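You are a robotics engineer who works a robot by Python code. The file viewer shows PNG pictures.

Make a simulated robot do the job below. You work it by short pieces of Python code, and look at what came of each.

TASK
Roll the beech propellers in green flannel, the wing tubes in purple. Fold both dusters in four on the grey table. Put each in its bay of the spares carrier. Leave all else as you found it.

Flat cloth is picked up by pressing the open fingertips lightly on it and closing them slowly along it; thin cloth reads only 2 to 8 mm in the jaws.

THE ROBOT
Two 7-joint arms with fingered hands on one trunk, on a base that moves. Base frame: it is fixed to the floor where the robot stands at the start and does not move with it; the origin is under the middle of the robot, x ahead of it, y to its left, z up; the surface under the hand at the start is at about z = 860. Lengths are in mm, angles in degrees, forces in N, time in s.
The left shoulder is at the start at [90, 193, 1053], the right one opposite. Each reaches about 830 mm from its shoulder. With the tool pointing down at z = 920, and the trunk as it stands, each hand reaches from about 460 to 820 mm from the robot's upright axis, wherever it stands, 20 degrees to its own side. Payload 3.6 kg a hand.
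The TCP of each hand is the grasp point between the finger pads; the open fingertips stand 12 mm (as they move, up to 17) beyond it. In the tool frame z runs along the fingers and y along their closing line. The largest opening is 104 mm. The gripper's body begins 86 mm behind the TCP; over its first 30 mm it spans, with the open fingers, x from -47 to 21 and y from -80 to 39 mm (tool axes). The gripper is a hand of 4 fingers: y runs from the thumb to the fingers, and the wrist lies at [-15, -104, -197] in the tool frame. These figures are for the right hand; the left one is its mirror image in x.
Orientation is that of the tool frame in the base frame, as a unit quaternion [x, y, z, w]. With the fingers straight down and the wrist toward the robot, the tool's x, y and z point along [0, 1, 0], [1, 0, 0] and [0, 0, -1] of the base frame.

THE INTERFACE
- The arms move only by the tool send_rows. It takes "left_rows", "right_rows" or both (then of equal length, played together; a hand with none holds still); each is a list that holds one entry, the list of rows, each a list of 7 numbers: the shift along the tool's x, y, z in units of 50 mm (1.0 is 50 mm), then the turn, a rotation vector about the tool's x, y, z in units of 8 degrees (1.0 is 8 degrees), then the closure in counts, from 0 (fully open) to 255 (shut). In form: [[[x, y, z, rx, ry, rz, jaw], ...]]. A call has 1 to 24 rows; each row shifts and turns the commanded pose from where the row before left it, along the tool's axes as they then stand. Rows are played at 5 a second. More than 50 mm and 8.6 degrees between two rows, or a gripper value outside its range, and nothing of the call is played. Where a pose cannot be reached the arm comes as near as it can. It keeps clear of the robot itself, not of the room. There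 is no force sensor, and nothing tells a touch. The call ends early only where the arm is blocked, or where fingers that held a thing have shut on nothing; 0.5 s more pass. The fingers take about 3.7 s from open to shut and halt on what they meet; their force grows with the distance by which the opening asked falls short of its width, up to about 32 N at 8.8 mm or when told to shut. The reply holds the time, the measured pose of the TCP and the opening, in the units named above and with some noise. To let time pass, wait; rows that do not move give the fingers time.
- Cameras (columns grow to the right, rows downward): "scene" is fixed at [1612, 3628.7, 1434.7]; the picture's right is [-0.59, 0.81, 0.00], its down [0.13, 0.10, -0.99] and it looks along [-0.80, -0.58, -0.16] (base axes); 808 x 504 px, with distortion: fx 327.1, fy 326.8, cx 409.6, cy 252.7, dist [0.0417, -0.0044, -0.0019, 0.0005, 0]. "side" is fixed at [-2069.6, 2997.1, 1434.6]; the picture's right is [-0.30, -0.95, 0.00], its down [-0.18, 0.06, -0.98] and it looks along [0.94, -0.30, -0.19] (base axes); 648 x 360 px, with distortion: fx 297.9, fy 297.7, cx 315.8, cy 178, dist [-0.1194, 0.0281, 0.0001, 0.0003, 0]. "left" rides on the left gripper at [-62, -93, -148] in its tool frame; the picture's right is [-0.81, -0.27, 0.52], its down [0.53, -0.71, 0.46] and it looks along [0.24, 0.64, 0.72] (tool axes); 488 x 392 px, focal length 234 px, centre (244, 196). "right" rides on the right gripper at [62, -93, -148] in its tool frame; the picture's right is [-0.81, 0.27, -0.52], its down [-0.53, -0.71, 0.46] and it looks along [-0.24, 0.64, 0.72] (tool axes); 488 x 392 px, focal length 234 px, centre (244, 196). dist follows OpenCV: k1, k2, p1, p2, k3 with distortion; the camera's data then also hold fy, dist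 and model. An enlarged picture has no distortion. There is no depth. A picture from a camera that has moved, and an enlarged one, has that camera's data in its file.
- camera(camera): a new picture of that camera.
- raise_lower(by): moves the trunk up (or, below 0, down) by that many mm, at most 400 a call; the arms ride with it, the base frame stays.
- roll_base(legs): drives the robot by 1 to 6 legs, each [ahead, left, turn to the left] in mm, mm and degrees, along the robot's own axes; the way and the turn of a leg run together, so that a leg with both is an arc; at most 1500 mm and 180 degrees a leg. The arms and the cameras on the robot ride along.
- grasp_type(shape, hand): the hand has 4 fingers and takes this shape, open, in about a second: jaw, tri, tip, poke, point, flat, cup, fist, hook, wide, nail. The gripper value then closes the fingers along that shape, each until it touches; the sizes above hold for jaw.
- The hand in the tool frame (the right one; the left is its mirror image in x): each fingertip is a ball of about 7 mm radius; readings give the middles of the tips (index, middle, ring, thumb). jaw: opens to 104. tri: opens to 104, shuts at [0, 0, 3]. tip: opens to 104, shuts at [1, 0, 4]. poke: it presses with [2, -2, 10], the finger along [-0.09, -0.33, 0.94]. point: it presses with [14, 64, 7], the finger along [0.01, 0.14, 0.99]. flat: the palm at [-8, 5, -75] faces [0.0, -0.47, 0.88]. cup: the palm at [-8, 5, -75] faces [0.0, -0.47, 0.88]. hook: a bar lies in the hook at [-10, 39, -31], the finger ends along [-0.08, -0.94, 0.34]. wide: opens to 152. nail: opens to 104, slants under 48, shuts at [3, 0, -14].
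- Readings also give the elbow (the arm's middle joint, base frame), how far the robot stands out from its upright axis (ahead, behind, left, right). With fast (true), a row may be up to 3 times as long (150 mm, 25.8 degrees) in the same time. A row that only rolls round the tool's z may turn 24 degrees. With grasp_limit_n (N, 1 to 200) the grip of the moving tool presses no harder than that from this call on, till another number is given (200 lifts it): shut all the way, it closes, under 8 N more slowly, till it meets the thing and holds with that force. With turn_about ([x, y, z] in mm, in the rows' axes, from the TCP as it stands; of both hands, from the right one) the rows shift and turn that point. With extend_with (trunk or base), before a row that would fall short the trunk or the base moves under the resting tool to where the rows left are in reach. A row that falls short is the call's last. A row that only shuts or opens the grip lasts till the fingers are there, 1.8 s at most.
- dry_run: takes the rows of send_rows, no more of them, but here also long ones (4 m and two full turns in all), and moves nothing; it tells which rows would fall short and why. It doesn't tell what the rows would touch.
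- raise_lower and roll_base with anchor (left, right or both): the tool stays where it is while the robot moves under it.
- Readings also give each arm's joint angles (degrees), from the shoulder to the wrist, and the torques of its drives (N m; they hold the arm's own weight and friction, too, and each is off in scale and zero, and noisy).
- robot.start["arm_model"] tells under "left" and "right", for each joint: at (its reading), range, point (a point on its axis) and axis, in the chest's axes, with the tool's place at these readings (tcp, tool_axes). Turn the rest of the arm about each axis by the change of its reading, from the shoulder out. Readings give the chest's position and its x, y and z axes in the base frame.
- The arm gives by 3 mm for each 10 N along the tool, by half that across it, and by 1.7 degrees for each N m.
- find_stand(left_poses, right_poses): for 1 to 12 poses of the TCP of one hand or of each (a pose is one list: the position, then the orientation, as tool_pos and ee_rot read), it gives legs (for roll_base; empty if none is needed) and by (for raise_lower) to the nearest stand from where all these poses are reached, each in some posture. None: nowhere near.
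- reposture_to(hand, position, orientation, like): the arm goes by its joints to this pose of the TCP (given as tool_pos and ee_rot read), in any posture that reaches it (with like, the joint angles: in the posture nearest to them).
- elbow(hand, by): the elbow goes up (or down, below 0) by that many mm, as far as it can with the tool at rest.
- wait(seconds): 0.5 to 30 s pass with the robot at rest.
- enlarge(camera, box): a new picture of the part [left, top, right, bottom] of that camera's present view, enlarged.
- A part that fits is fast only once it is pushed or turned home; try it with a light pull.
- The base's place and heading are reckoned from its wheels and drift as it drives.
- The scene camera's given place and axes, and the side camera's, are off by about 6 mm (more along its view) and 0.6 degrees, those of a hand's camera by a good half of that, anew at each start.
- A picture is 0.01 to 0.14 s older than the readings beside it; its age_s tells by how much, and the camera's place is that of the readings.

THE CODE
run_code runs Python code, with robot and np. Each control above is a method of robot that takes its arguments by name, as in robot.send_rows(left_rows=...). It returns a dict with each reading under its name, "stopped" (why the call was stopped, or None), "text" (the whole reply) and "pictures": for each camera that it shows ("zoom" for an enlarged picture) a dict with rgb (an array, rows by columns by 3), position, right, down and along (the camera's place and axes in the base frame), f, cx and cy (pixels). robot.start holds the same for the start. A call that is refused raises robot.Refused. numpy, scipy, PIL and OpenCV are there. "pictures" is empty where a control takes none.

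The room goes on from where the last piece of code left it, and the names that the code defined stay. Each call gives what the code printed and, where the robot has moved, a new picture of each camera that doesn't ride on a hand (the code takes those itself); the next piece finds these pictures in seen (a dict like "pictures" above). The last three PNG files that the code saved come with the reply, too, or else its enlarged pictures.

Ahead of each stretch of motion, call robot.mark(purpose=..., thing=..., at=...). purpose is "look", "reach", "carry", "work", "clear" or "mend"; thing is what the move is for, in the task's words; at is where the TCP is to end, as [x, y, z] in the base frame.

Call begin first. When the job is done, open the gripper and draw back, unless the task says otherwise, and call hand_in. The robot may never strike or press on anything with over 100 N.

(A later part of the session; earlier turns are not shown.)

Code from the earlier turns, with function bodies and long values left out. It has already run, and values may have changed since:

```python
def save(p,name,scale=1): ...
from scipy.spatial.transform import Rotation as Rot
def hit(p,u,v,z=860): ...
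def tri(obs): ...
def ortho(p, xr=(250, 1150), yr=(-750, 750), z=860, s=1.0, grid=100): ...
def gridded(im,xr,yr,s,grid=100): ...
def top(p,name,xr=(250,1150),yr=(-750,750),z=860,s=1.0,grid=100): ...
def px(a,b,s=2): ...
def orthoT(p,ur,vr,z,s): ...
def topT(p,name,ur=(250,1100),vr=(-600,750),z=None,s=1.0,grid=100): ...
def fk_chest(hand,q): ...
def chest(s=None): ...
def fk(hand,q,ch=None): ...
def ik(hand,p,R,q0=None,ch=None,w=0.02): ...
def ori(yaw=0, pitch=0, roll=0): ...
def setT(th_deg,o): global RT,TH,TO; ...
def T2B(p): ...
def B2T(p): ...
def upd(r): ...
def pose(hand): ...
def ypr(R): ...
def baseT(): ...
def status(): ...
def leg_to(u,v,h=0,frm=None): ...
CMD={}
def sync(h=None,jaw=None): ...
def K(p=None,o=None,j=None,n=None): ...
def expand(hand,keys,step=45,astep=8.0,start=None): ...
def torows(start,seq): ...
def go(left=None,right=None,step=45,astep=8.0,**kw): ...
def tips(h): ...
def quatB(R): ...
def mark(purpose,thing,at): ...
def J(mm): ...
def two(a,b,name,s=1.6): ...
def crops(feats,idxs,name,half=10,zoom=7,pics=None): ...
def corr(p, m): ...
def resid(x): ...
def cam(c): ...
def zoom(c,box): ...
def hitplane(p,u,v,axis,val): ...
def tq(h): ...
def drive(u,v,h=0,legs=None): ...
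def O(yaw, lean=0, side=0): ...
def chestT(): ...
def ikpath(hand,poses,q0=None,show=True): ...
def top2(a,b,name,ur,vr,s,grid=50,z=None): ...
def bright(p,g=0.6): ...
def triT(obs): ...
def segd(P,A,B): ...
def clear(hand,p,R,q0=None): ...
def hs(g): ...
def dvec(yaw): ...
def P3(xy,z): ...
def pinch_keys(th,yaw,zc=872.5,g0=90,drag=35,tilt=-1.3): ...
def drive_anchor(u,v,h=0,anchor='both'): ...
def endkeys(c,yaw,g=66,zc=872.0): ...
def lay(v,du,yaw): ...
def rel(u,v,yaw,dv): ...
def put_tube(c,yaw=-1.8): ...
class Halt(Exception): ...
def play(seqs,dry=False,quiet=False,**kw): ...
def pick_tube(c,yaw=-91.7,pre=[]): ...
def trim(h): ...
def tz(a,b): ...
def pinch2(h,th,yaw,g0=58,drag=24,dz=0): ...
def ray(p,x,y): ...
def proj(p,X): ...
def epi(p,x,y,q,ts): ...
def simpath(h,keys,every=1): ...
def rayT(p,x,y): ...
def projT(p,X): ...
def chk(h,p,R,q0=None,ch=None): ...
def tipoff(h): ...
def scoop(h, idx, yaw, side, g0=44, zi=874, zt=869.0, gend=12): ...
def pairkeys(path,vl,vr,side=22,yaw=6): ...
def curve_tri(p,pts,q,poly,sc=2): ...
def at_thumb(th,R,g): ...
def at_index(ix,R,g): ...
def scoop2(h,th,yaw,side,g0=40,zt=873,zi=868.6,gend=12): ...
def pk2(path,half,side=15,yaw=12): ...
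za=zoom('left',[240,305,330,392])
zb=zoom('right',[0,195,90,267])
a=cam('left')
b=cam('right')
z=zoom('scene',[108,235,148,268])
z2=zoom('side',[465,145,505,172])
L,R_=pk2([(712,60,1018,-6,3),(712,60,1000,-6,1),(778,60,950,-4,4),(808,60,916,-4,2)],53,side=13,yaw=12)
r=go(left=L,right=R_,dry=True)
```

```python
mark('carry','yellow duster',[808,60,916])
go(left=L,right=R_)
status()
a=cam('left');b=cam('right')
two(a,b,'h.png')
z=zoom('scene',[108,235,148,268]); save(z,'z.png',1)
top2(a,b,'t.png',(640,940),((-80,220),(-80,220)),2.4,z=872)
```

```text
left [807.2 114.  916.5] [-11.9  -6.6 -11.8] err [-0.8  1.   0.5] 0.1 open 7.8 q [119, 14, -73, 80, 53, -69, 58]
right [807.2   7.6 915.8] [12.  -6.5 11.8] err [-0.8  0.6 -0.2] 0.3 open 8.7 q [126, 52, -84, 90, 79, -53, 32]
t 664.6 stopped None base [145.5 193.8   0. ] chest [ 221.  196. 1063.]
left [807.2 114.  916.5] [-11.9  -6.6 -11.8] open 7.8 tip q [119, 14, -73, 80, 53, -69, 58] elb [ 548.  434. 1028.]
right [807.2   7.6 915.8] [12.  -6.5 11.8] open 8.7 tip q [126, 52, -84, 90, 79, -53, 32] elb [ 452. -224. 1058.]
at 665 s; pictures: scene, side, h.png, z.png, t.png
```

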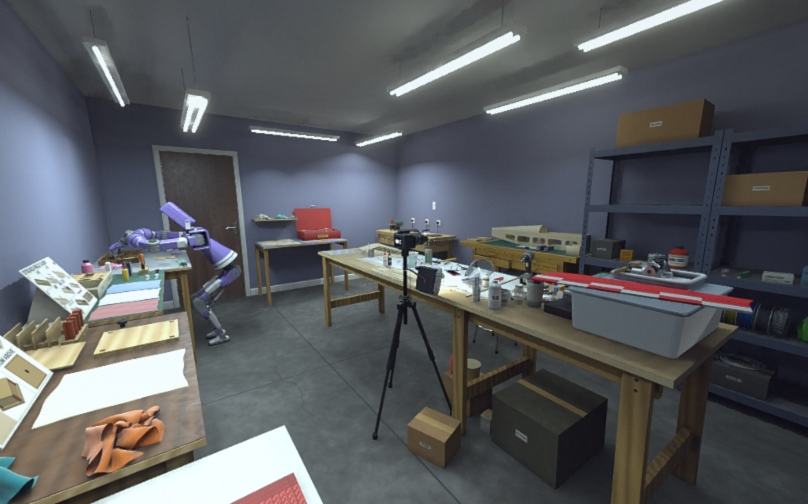

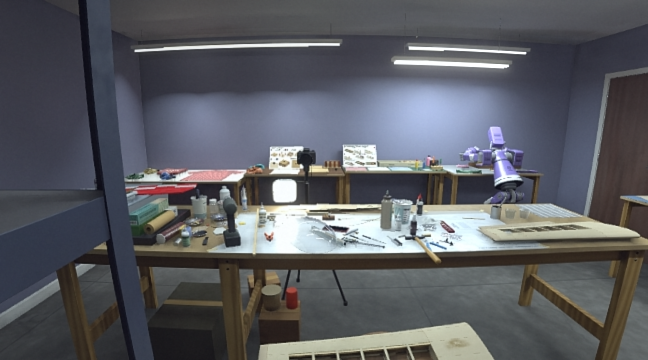

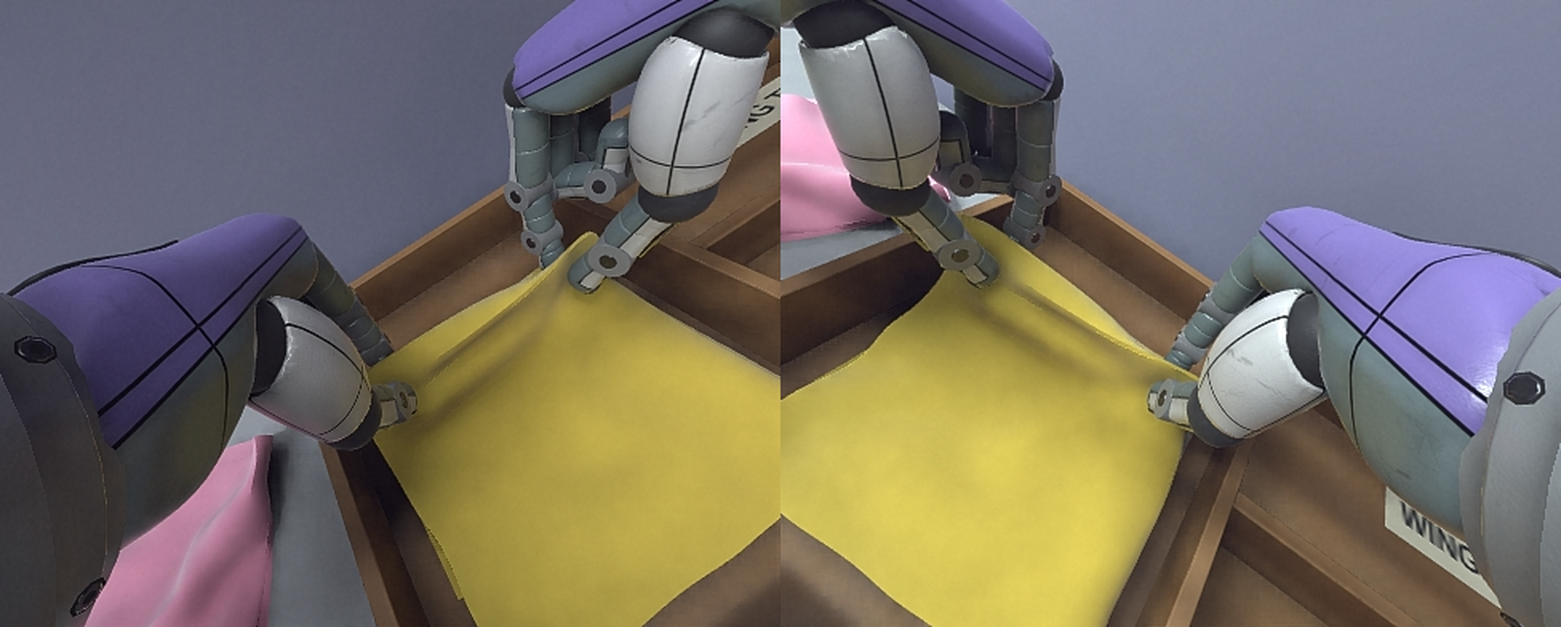

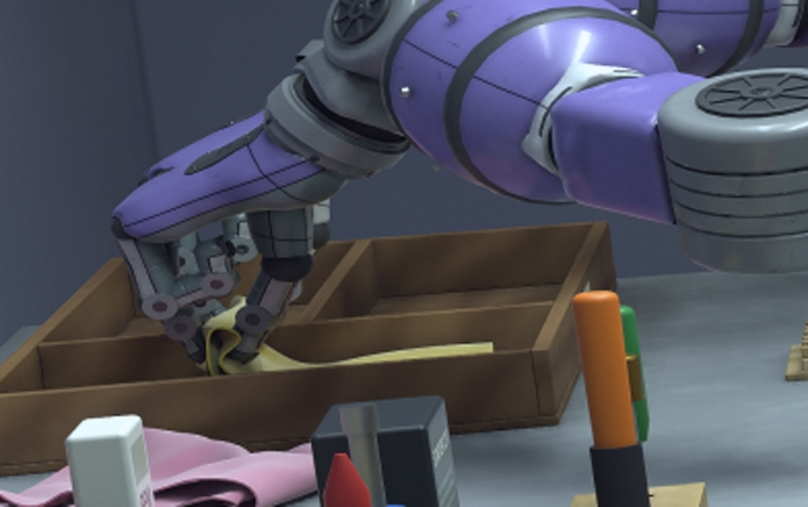

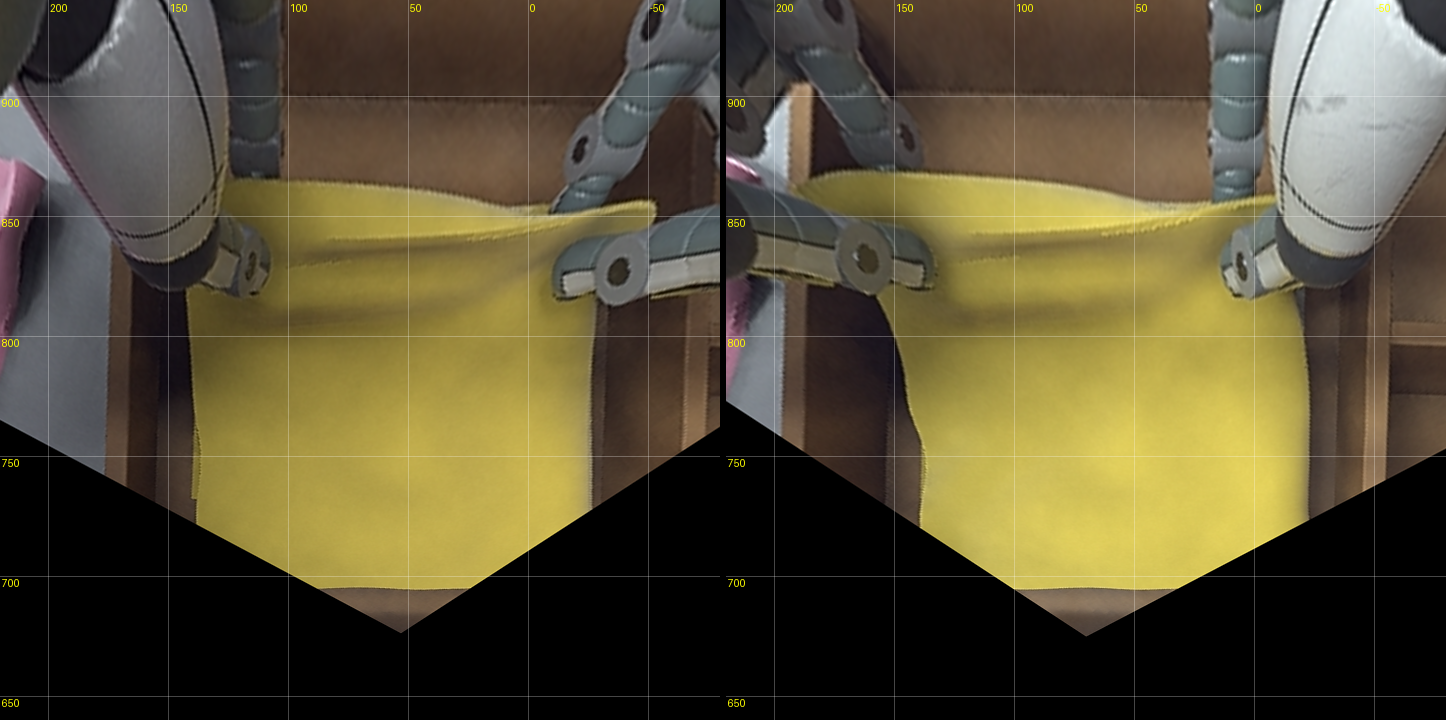

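```python
def pk3(path,half,side=15,yaw=12):
    L=[K([u,v+half,z],O(-yaw,ln,side),j,n) for u,v,z,ln,j,n in path]; R=[K([u,v-half,z],O(yaw,ln,-side),j,n) for u,v,z,ln,j,n in path]
    return L,R
print(J(30),J(46),CMD['left'][2])
L,R_=pk3([(827,60,890,-5,None,3),(835,60,888,-6,J(26),3),(846,60,889,-7,J(44),3),(858,60,915,-8,J(44),2),(830,60,1000,-8,J(44),3)],53,side=13,yaw=12)
r=go(left=L,right=R_,dry=True)
assert 'every row' in r['text']
mark('carry','yellow duster',[827,60,890])
go(left=L[:1],right=R_[:1])
mark('clear','yellow duster',[830,60,1000])
go(left=L[1:],right=R_[1:])
status()
a=cam('left');b=cam('right')
two(a,b,'h.png')
z=zoom('scene',[108,235,148,268]); save(z,'z.png',1)
top2(a,b,'t.png',(640,940),((-80,220),(-80,220)),2.4,z=874)
```

```text
181.4423076923077 142.21153846153845 255.0
every row is in reach
left fingertips at the last pose, as now bent (base frame): [[832.0, -147.0, 999.0], [824.0, -117.0, 1055.0], [830.0, -101.0, 1057.0], [818.0, -139.0, 997.0]]
right fingertips at the last pose, as now bent (base frame): [[802.0, -241.0, 998.0], [779.0, -260.0, 1055.0], [775.0, -277.0, 1058.0], [786.0, -240.0, 997.0]]
left [826.1 113.7 890.4] [-11.9  -7.6 -11.8] err [-0.9  0.7  0.4] 0.1 open 7.8 q [117, 13, -74, 75, 50, -64, 56]
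right [826.7   7.8 890. ] [12.  -7.5 11.7] err [-0.3  0.8  0. ] 0.2 open 8.7 q [123, 49, -84, 85, 78, -49, 30]
left [ 828.4  113.8 1000.2] [-11.9 -10.4 -11.2] err [-1.6  0.8  0.2] 0.1 open 41.2 q [127, 11, -70, 72, 56, -71, 52]
right [ 829.3    8.4 1000.3] [ 12.  -10.2  11.1] err [-0.7  1.4  0.3] 0.3 open 43.2 q [133, 48, -80, 83, 83, -59, 28]
t 668.4 stopped None base [145.5 193.8   0. ] chest [ 221.  196. 1064.]
left [ 828.4  113.8 1000.2] [-11.9 -10.4 -11.2] open 41.2 tip q [127, 11, -70, 72, 56, -71, 52] elb [ 550.  419. 1072.]
right [ 829.3    8.4 1000.3] [ 12.  -10.2  11.1] open 43.2 tip q [133, 48, -80, 83, 83, -59, 28] elb [ 465. -209. 1087.]
at 668 s; pictures: scene, side, h.png, z.png, t.png
```

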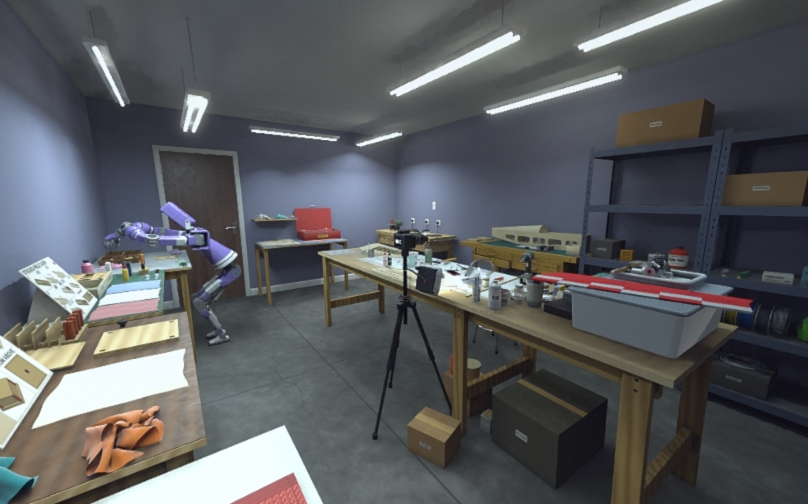

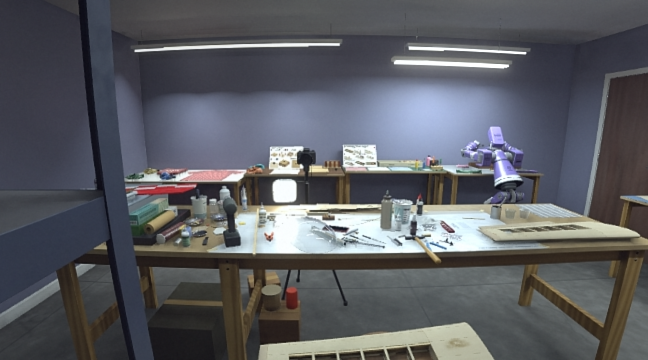

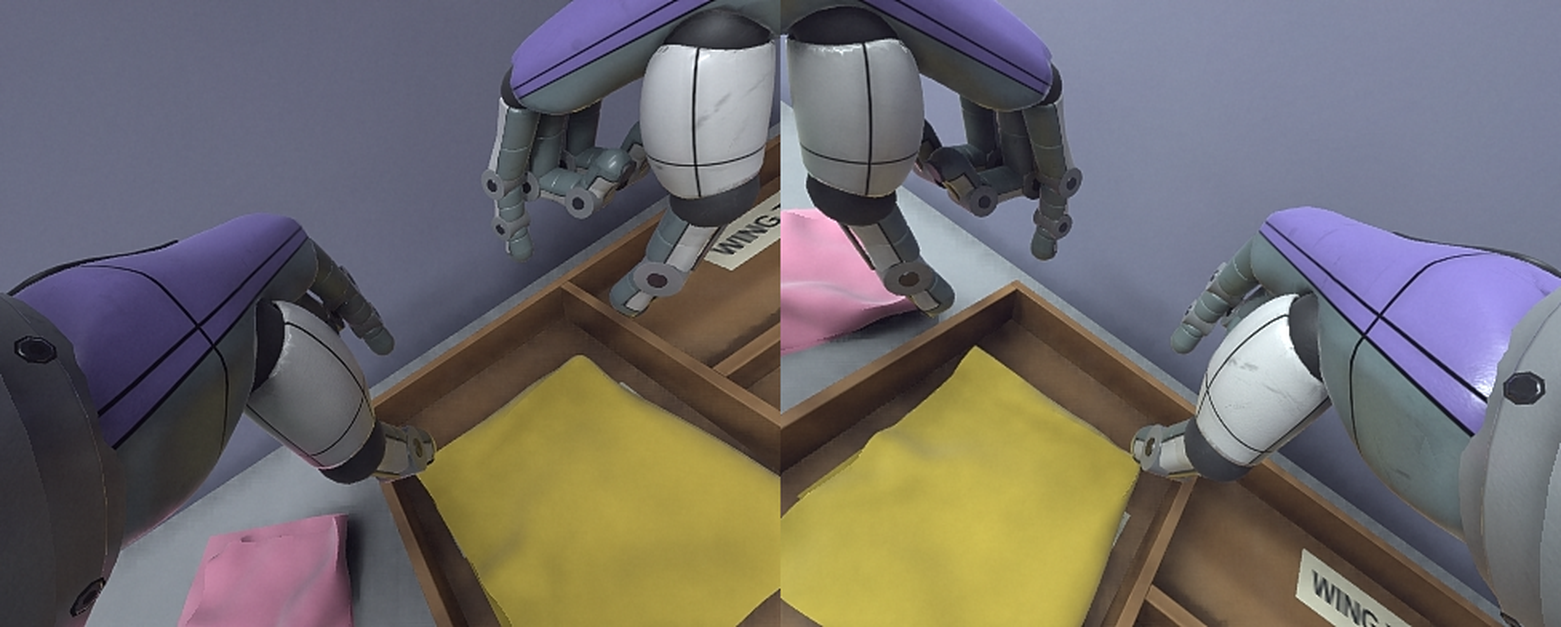

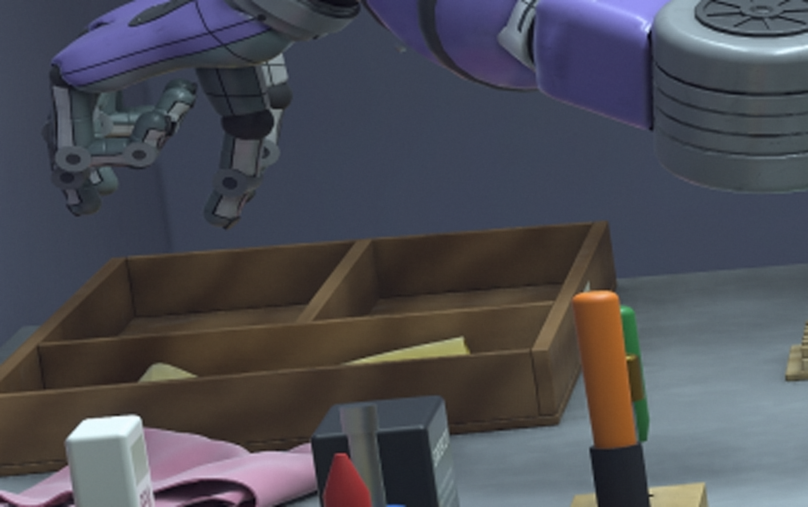

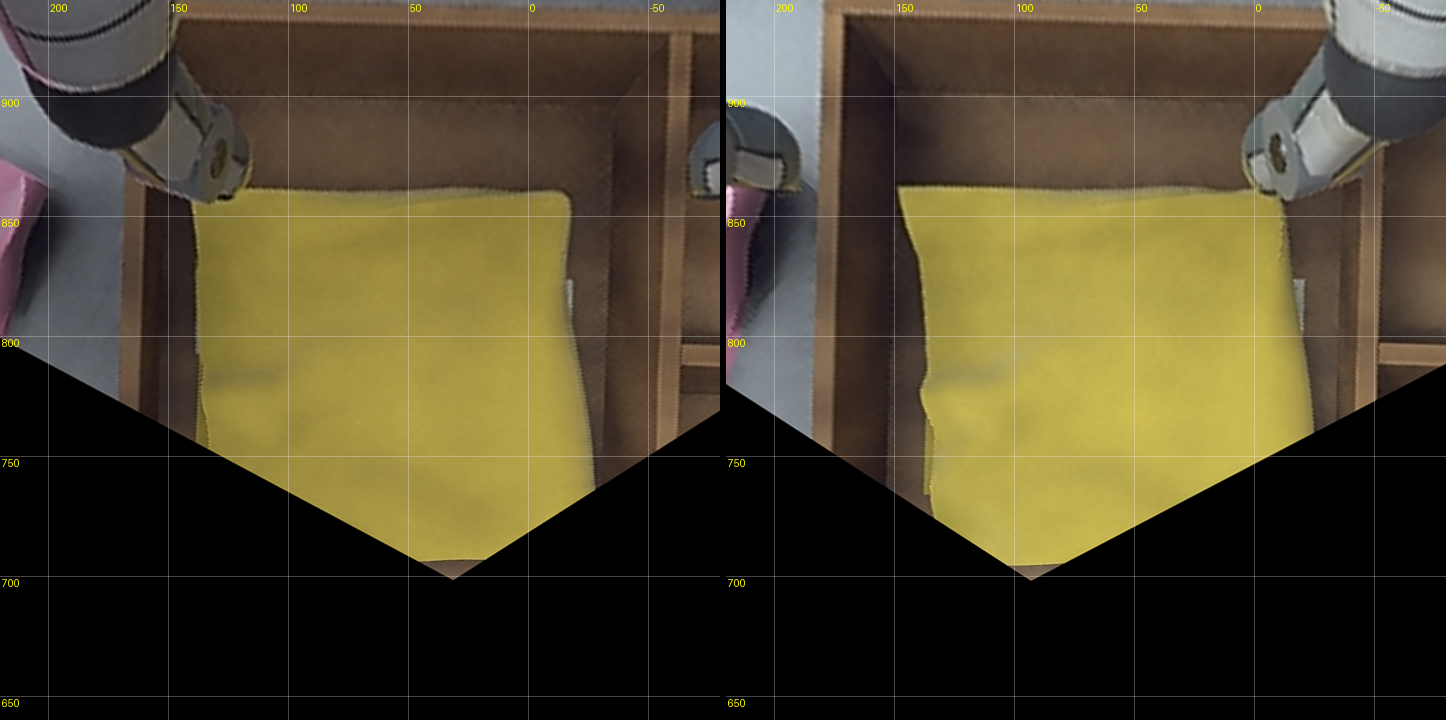

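```python
top2(a,b,'t.png',(700,960),((170,430),(170,430)),2.4,z=874)
```

```text
at 668 s; pictures: t.png
```

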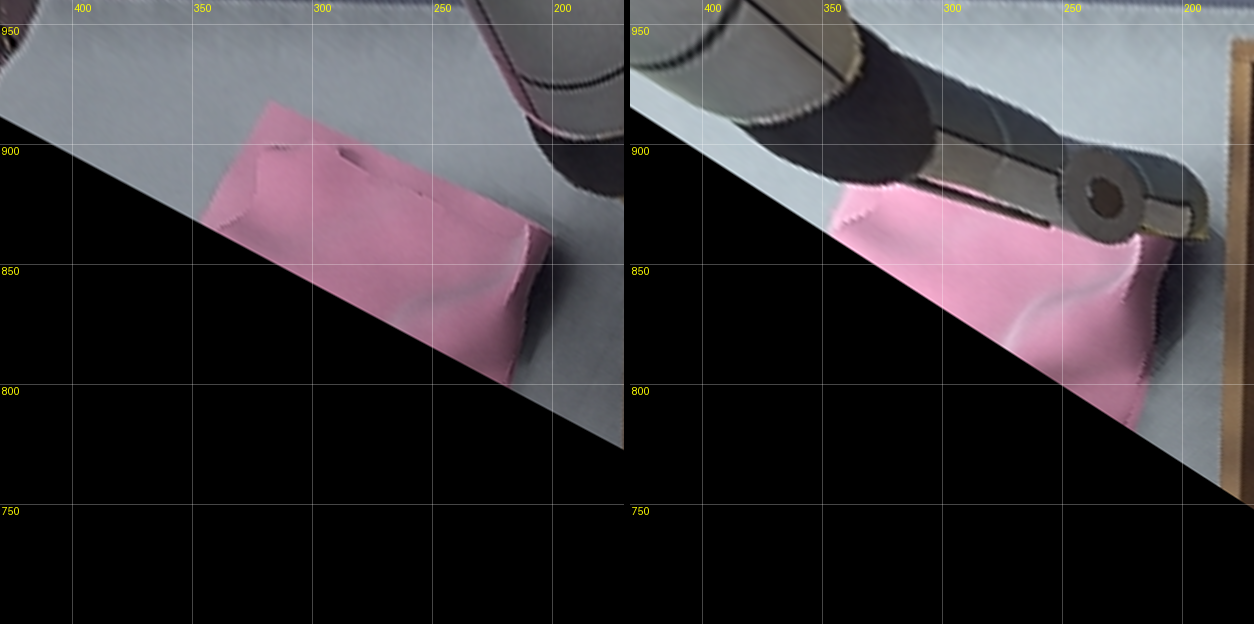

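```python
yw=-17
RL=ori(yw-12,-5,-16); RR=ori(yw+12,-5,16)
clear('left',[778,350,960],RL); clear('left',[778,350,872],RL)
chk('right',[746,245,960],RR); chk('right',[746,245,872],RR)
Lk=[K([778,350,965],RL,J(44),n=7)]; Rk=[K([746,245,965],RR,J(44),n=7)]
r=go(left=Lk,right=Rk,dry=True)
```

```text
[778 350 960] [112.  45. -53.  85.  87. -72.  11.] 0.0 q6pt [ 706.  468. 1136.] q7pt [ 732.  440. 1096.] {'green': (156, 270, 270), 'orange': (256, 361, 361)}
[778 350 872] [104.  48. -58.  87.  85. -61.   8.] 0.0 q6pt [ 706.  468. 1048.] q7pt [ 732.  440. 1008.] {'green': (147, 237, 237), 'orange': (255, 342, 342)}
right [746, 245, 960] [132.  22. -83.  99.  57. -79.  89.] 0.0 0.0
right [746, 245, 872] [119.  22. -84. 101.  45. -77.  91.] 0.0 0.0
every row is in reach
left fingertips at the last pose, as now bent (base frame): [[866.0, 79.0, 964.0], [856.0, 121.0, 1007.0], [868.0, 136.0, 1011.0], [825.0, 122.0, 959.0]]
right fingertips at the last pose, as now bent (base frame): [[812.0, 0.0, 963.0], [770.0, -6.0, 1008.0], [760.0, -22.0, 1010.0], [758.0, 23.0, 959.0]]
at 668 s; pictures: scene, side
```

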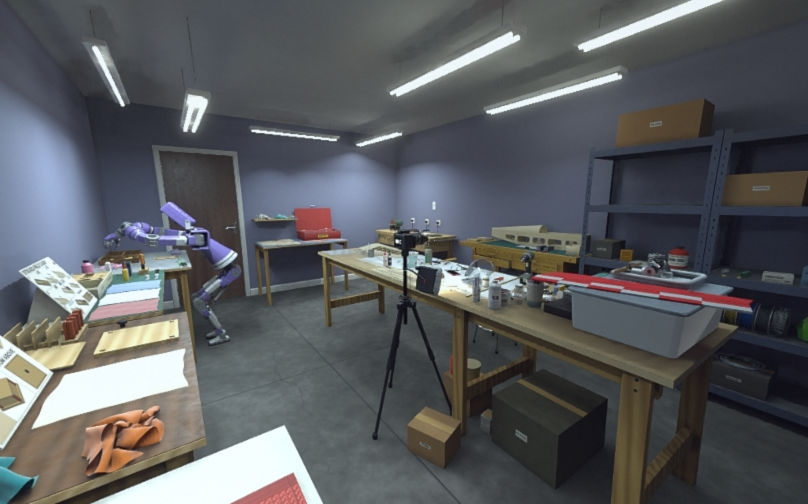

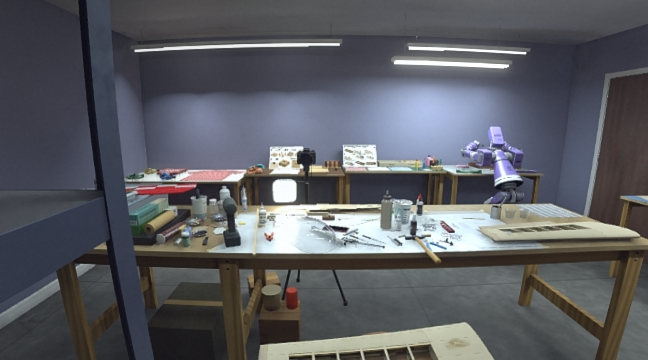

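```python
print([j['range'] for j in robot.start['arm_model']['right']['joints']] if 'joints' in robot.start['arm_model']['right'] else list(robot.start['arm_model']['right'].keys()))
RL=ori(-27,-5,-16); RR=ori(1,-5,14)
chk('right',[746,245,872],RR)
Lk=[K([778,350,965],RL,J(44),n=7)]; Rk=[K([746,245,965],RR,J(44),n=7)]
r=go(left=Lk,right=Rk,dry=True); assert 'every row' in r['text']
mark('reach','pink duster',[778,350,965])
go(left=Lk,right=Rk)
a=cam('left');b=cam('right')
two(a,b,'h.png')
top2(a,b,'t.png',(680,960),((170,430),(170,430)),2.6,z=872)
```

```text
['at', 'range', 'point', 'axis', 'slides', 'tcp', 'tool_axes']
right [746, 245, 872] [120.  23. -84. 101.  47. -73.  85.] 0.0 0.0
every row is in reach
left fingertips at the last pose, as now bent (base frame): [[867.0, 79.0, 964.0], [856.0, 121.0, 1007.0], [867.0, 137.0, 1011.0], [825.0, 121.0, 959.0]]
right fingertips at the last pose, as now bent (base frame): [[813.0, 3.0, 963.0], [772.0, -6.0, 1009.0], [764.0, -22.0, 1011.0], [757.0, 20.0, 959.0]]
left [777.1 350.5 964.9] [-27.   -5.1 -15.9] err [-0.9  0.5 -0.1] 0.2 open 41.2 q [115, 47, -57, 87, 88, -70, 14]
right [745.6 245.1 964.2] [ 0.9 -5.  13.6] err [-0.4  0.1 -0.8] 0.4 open 43.2 q [135, 22, -86, 98, 62, -74, 83]
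at 670 s; pictures: scene, side, h.png, t.png
```

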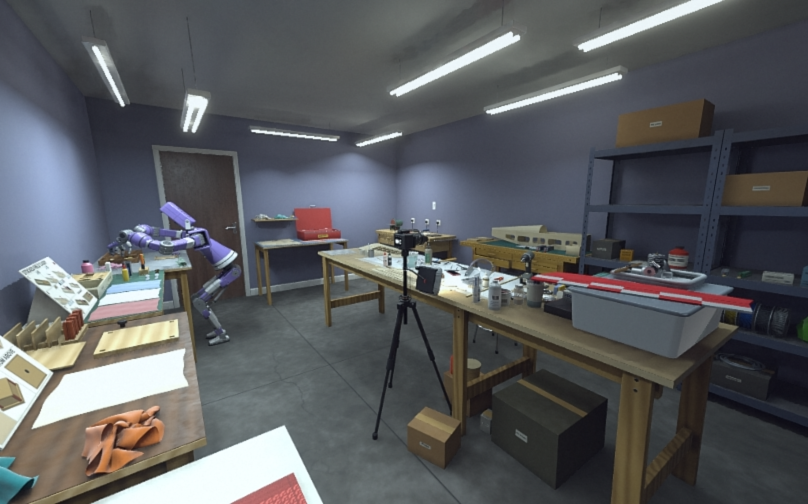

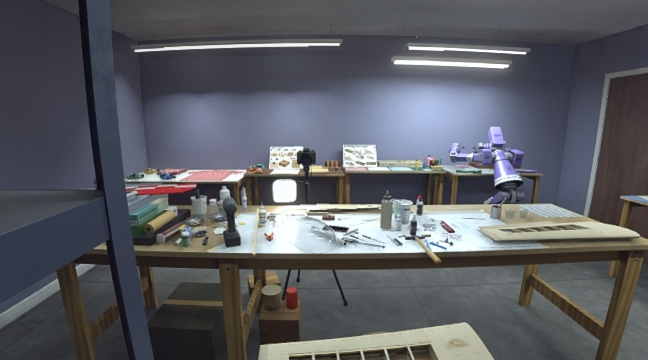

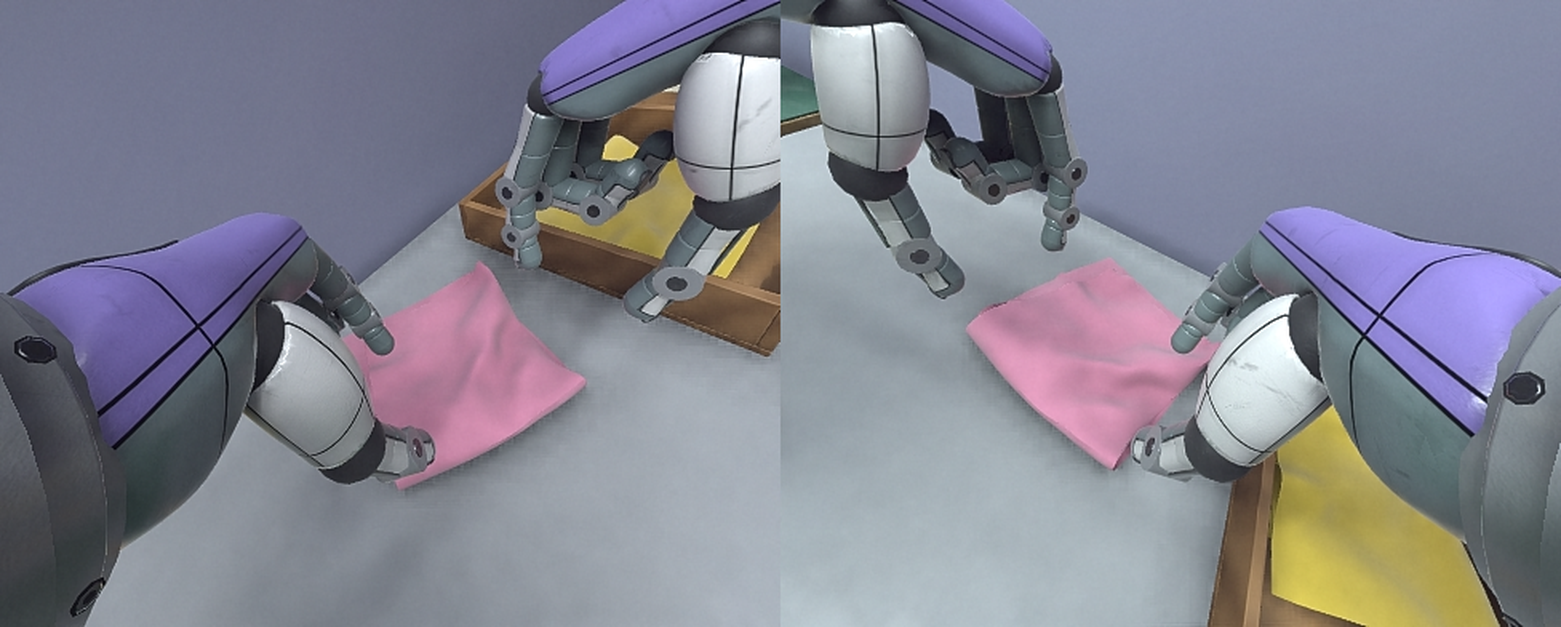

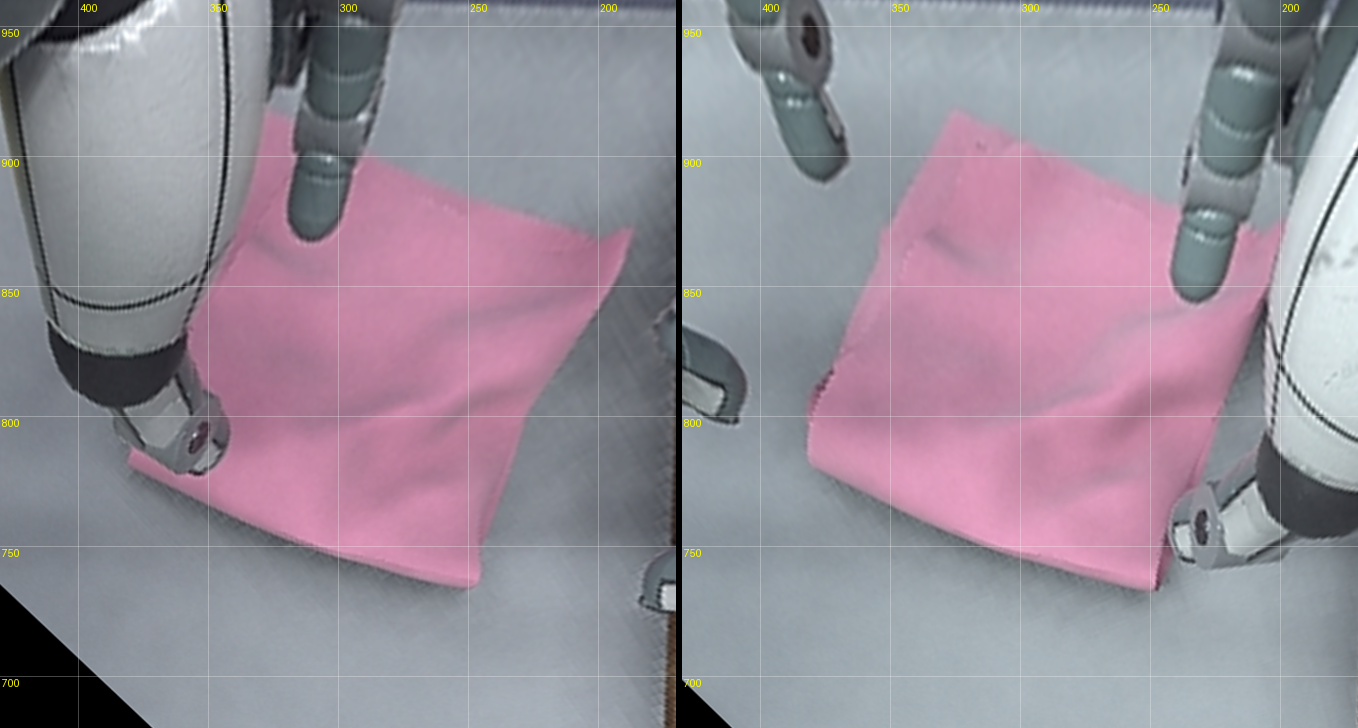

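```python
print(robot.start['arm_model']['right']['range'])
sl=scoop('left',(801,352),-27,17,g0=44,zi=873,zt=869)
sr=scoop('right',(765,261),-2,-16,g0=44,zi=873,zt=869)
print(sl['p'],sr['p'])
for s in (sl,sr): s['down'][0]['n']=3
r=go(left=sl['down']+sl['close'],right=sr['down']+sr['close'],dry=True); assert 'every row' in r['text']
mark('reach','pink duster',list(sl['p']))
go(left=sl['down'],right=sr['down'])
print(tips('left').round(1),tips('right').round(1))
go(left=sl['close'],right=sr['close'],grasp_limit_n=10)
a=cam('left');b=cam('right')
two(a,b,'h.png')
```

```text
[[-66.0, 170.0], [-23.0, 147.0], [-147.0, 147.0], [2.0, 144.0], [-164.0, 164.0], [-115.0, 115.0], [-172.0, 172.0]]
[791.21414722 358.1674322  875.61722475] [753.45188372 260.41036978 875.63502309]
every row is in reach
left fingertips at the last pose, as now bent (base frame): [[882.0, 83.0, 874.0], [872.0, 125.0, 918.0], [883.0, 140.0, 921.0], [840.0, 125.0, 871.0]]
right fingertips at the last pose, as now bent (base frame): [[824.0, 14.0, 874.0], [783.0, 6.0, 919.0], [774.0, -11.0, 921.0], [769.0, 34.0, 870.0]]
left [774.8 367.3 875.9] [-26.9  -4.  -17. ] err [-0.4  1.   1.5] 0.1 open 41.5 q [105, 50, -59, 87, 87, -61, 9]
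right [734.8 262.1 874.6] [-2.  -3.9 16. ] err [-0.7  1.1  0.1] 0.1 open 43.2 q [127, 21, -92, 101, 51, -71, 95]
[[800.7 353.  873.8]
 [778.6 389.1 918.6]
 [784.  408.2 921.9]
 [748.1 379.6 870.9]] [[764.4 262.6 872.7]
 [726.5 241.1 918.2]
 [723.2 222.6 919.8]
 [705.7 264.2 870.1]]
left [790.  358.3 876.8] [-26.8  -4.4 -17.1] err [-1.2  0.2  1.2] 0.4 open 6.4 q [106, 47, -60, 83, 87, -61, 8]
right [752.3 260.9 875.6] [-2.1 -3.9 16. ] err [-1.2  0.5 -0. ] 0.3 open 2.6 q [126, 20, -91, 97, 51, -69, 92]
at 675 s; pictures: scene, side, h.png
```

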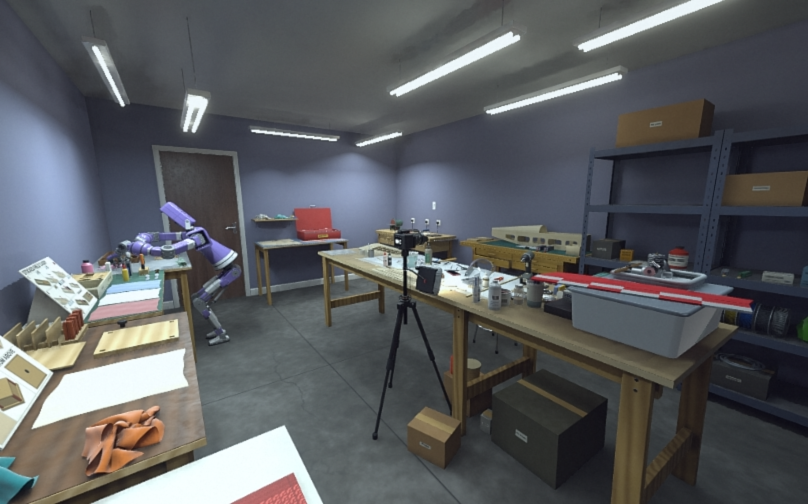

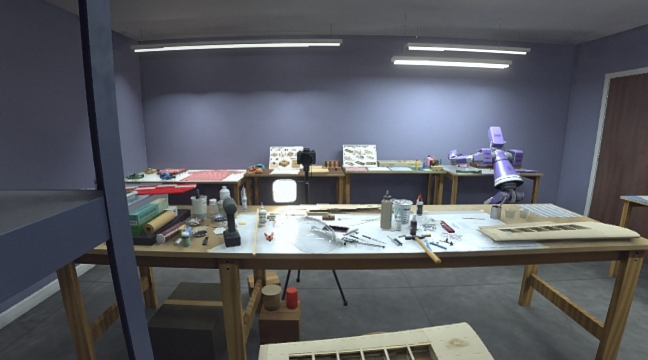

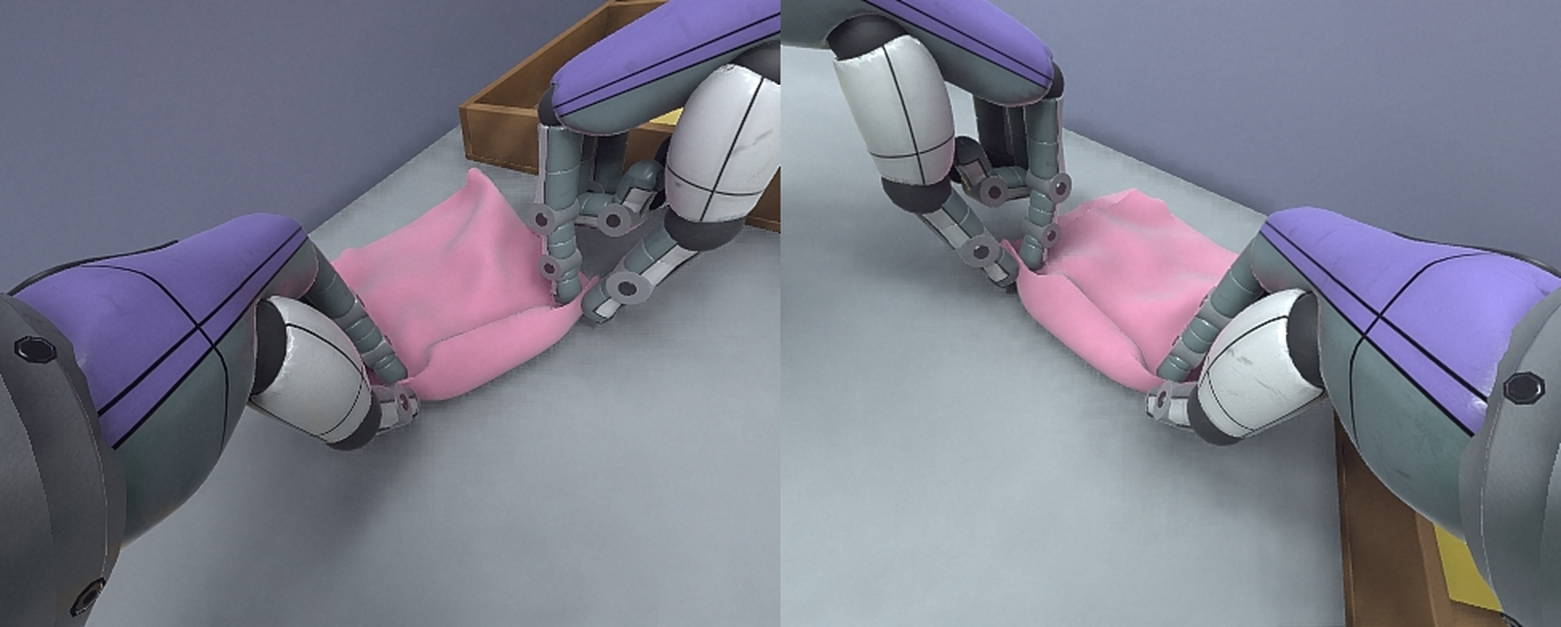

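```python
za=zoom('left',[310,135,410,215]); zb=zoom('right',[110,120,210,200])
two(za,zb,'h.png')
z=zoom('scene',[105,248,135,272]); save(z,'z.png',1)
z2=zoom('side',[455,152,480,170]); save(z2,'z2.png',1)
```

```text
at 675 s; pictures: h.png, z.png, z2.png
```

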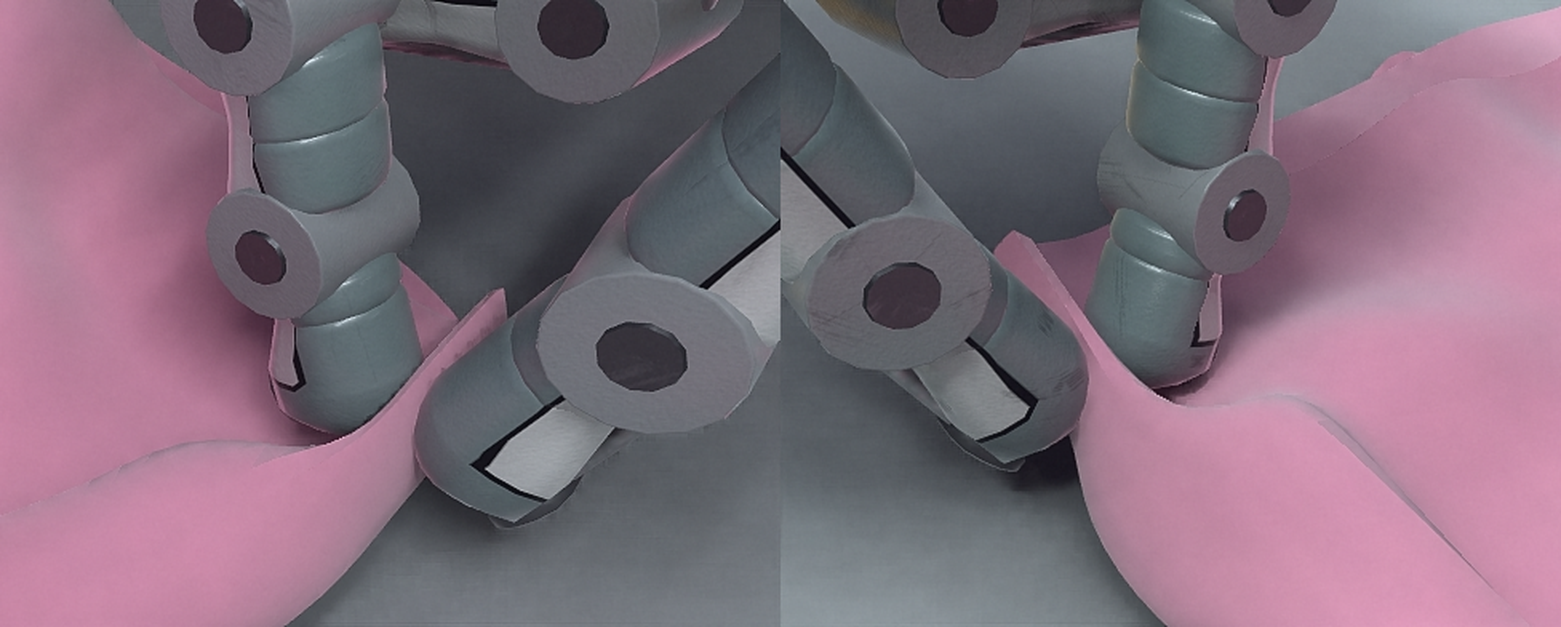

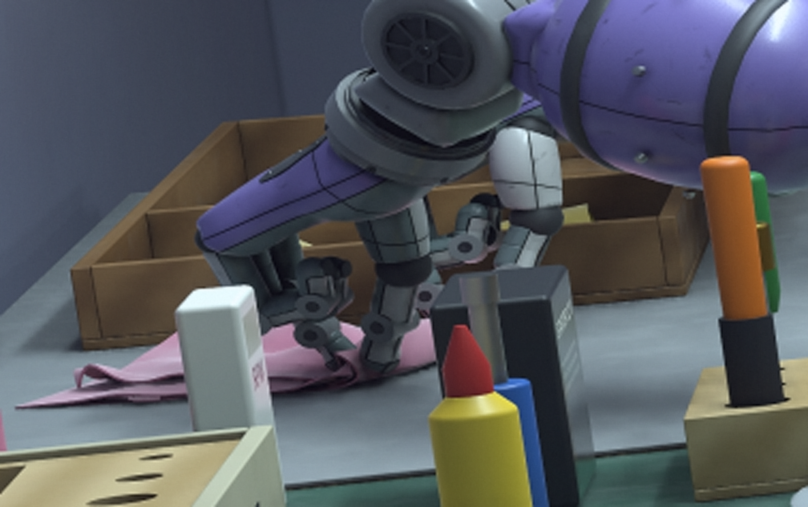

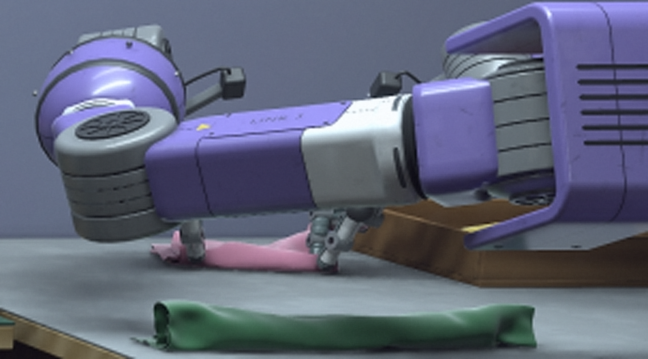

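```python
def pk4(path,half,side=15,yaw=11):
    L=[];R=[]
    for u,v,z,psi,ln,j,n in path:
        Z=Rot.from_euler('z',psi,degrees=True).as_matrix(); d=Z@np.array([0,half,0]); c=np.array([u,v,z],float)
        L.append(K(c+d,Z@O(-yaw,ln,side),j,n)); R.append(K(c-d,Z@O(yaw,ln,-side),j,n))
    return L,R
L,R_=pk4([(778,307,900,-20,-4,None,2),(805,297,965,-17,-4,None,3),(800,280,1055,-8,-4,None,3)],53,side=16,yaw=11)
r=go(left=L,right=R_,dry=True); assert 'every row' in r['text']
mark('carry','pink duster',[800,280,1055])
go(left=L,right=R_)
a=cam('left');b=cam('right')
two(a,b,'h.png')
z=zoom('scene',[103,228,148,272]); save(z,'z.png',1)
z2=zoom('side',[450,138,495,170]); save(z2,'z2.png',1)
```

```text
every row is in reach
left fingertips at the last pose, as now bent (base frame): [[875.0, 69.0, 1053.0], [875.0, 99.0, 1103.0], [882.0, 115.0, 1106.0], [862.0, 79.0, 1052.0]]
right fingertips at the last pose, as now bent (base frame): [[832.0, -20.0, 1052.0], [809.0, -39.0, 1105.0], [801.0, -56.0, 1108.0], [816.0, -16.0, 1051.0]]
left [ 806.8  332.9 1055.7] [-18.5  -7.  -15. ] err [-0.5  0.4  0.7] 0.2 open 6.4 q [128, 39, -59, 78, 82, -76, 23]
right [ 791.8  228.  1055.2] [ 2.7 -6.8 14.8] err [-0.9  0.5  0.2] 0.2 open 2.6 q [141, 20, -80, 82, 71, -74, 66]
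at 678 s; pictures: scene, side, h.png, z.png, z2.png
```

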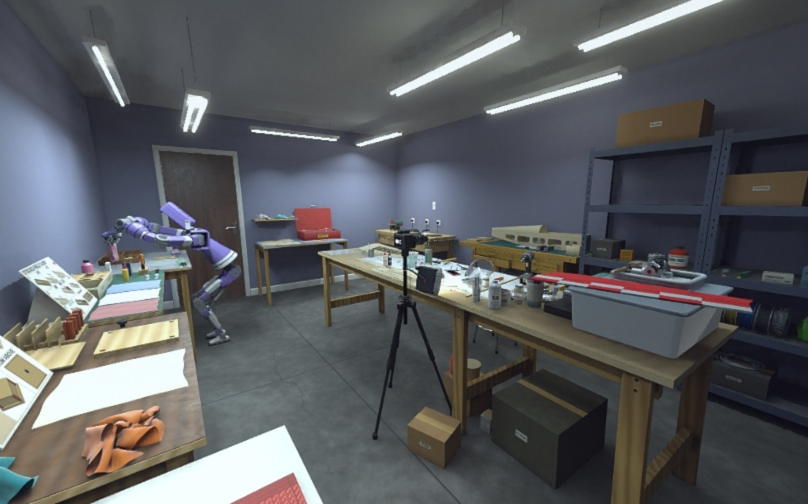

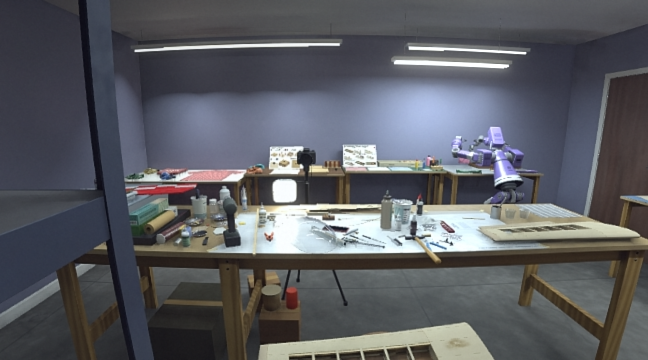

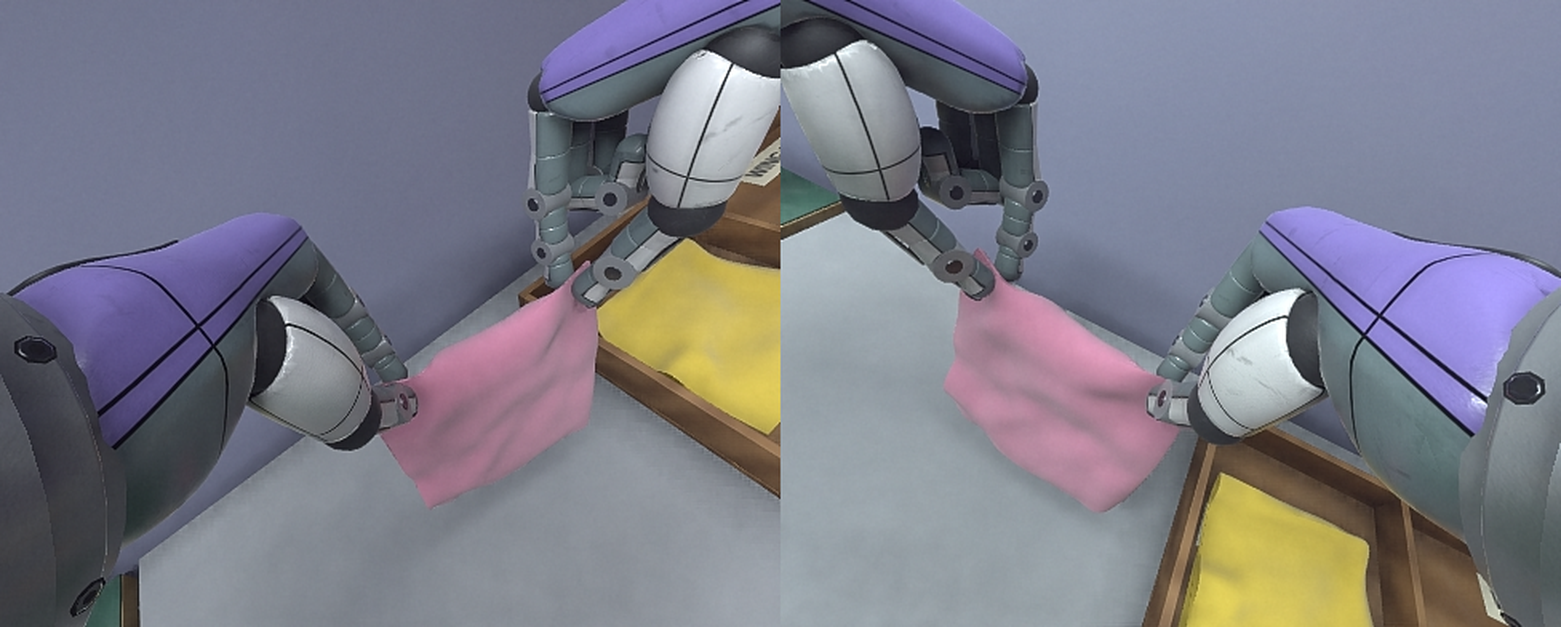

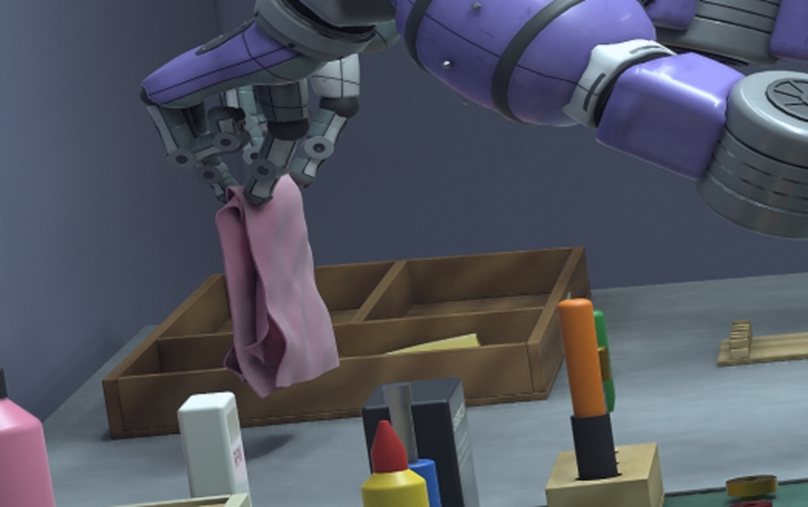

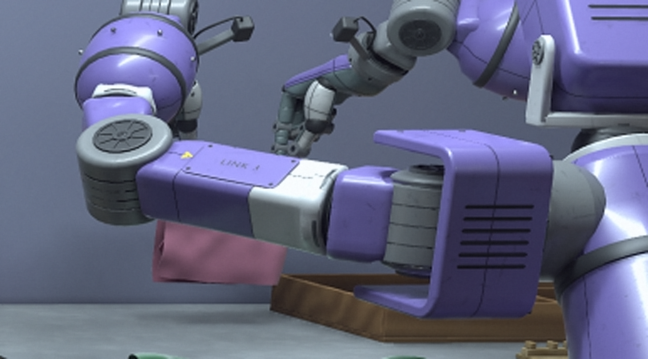

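```python
def t2(pl,pr,A=None,B=None): 
    return triT([(A or a,pl[0]/1.6,pl[1]/1.6),(B or b,(pr[0]-780.8)/1.6,pr[1]/1.6)])
try:
    print(t2((431,508),(945,385))); print(t2((588,425),(1100,512)))
except Exception as e: print(e)
```

```text
(array([790.9, 355.2, 954.5]), array([0.8, 0.8]))
(array([778.6, 225.7, 901.9]), array([2., 2.]))
at 678 s; pictures: none, as the robot has not moved
```

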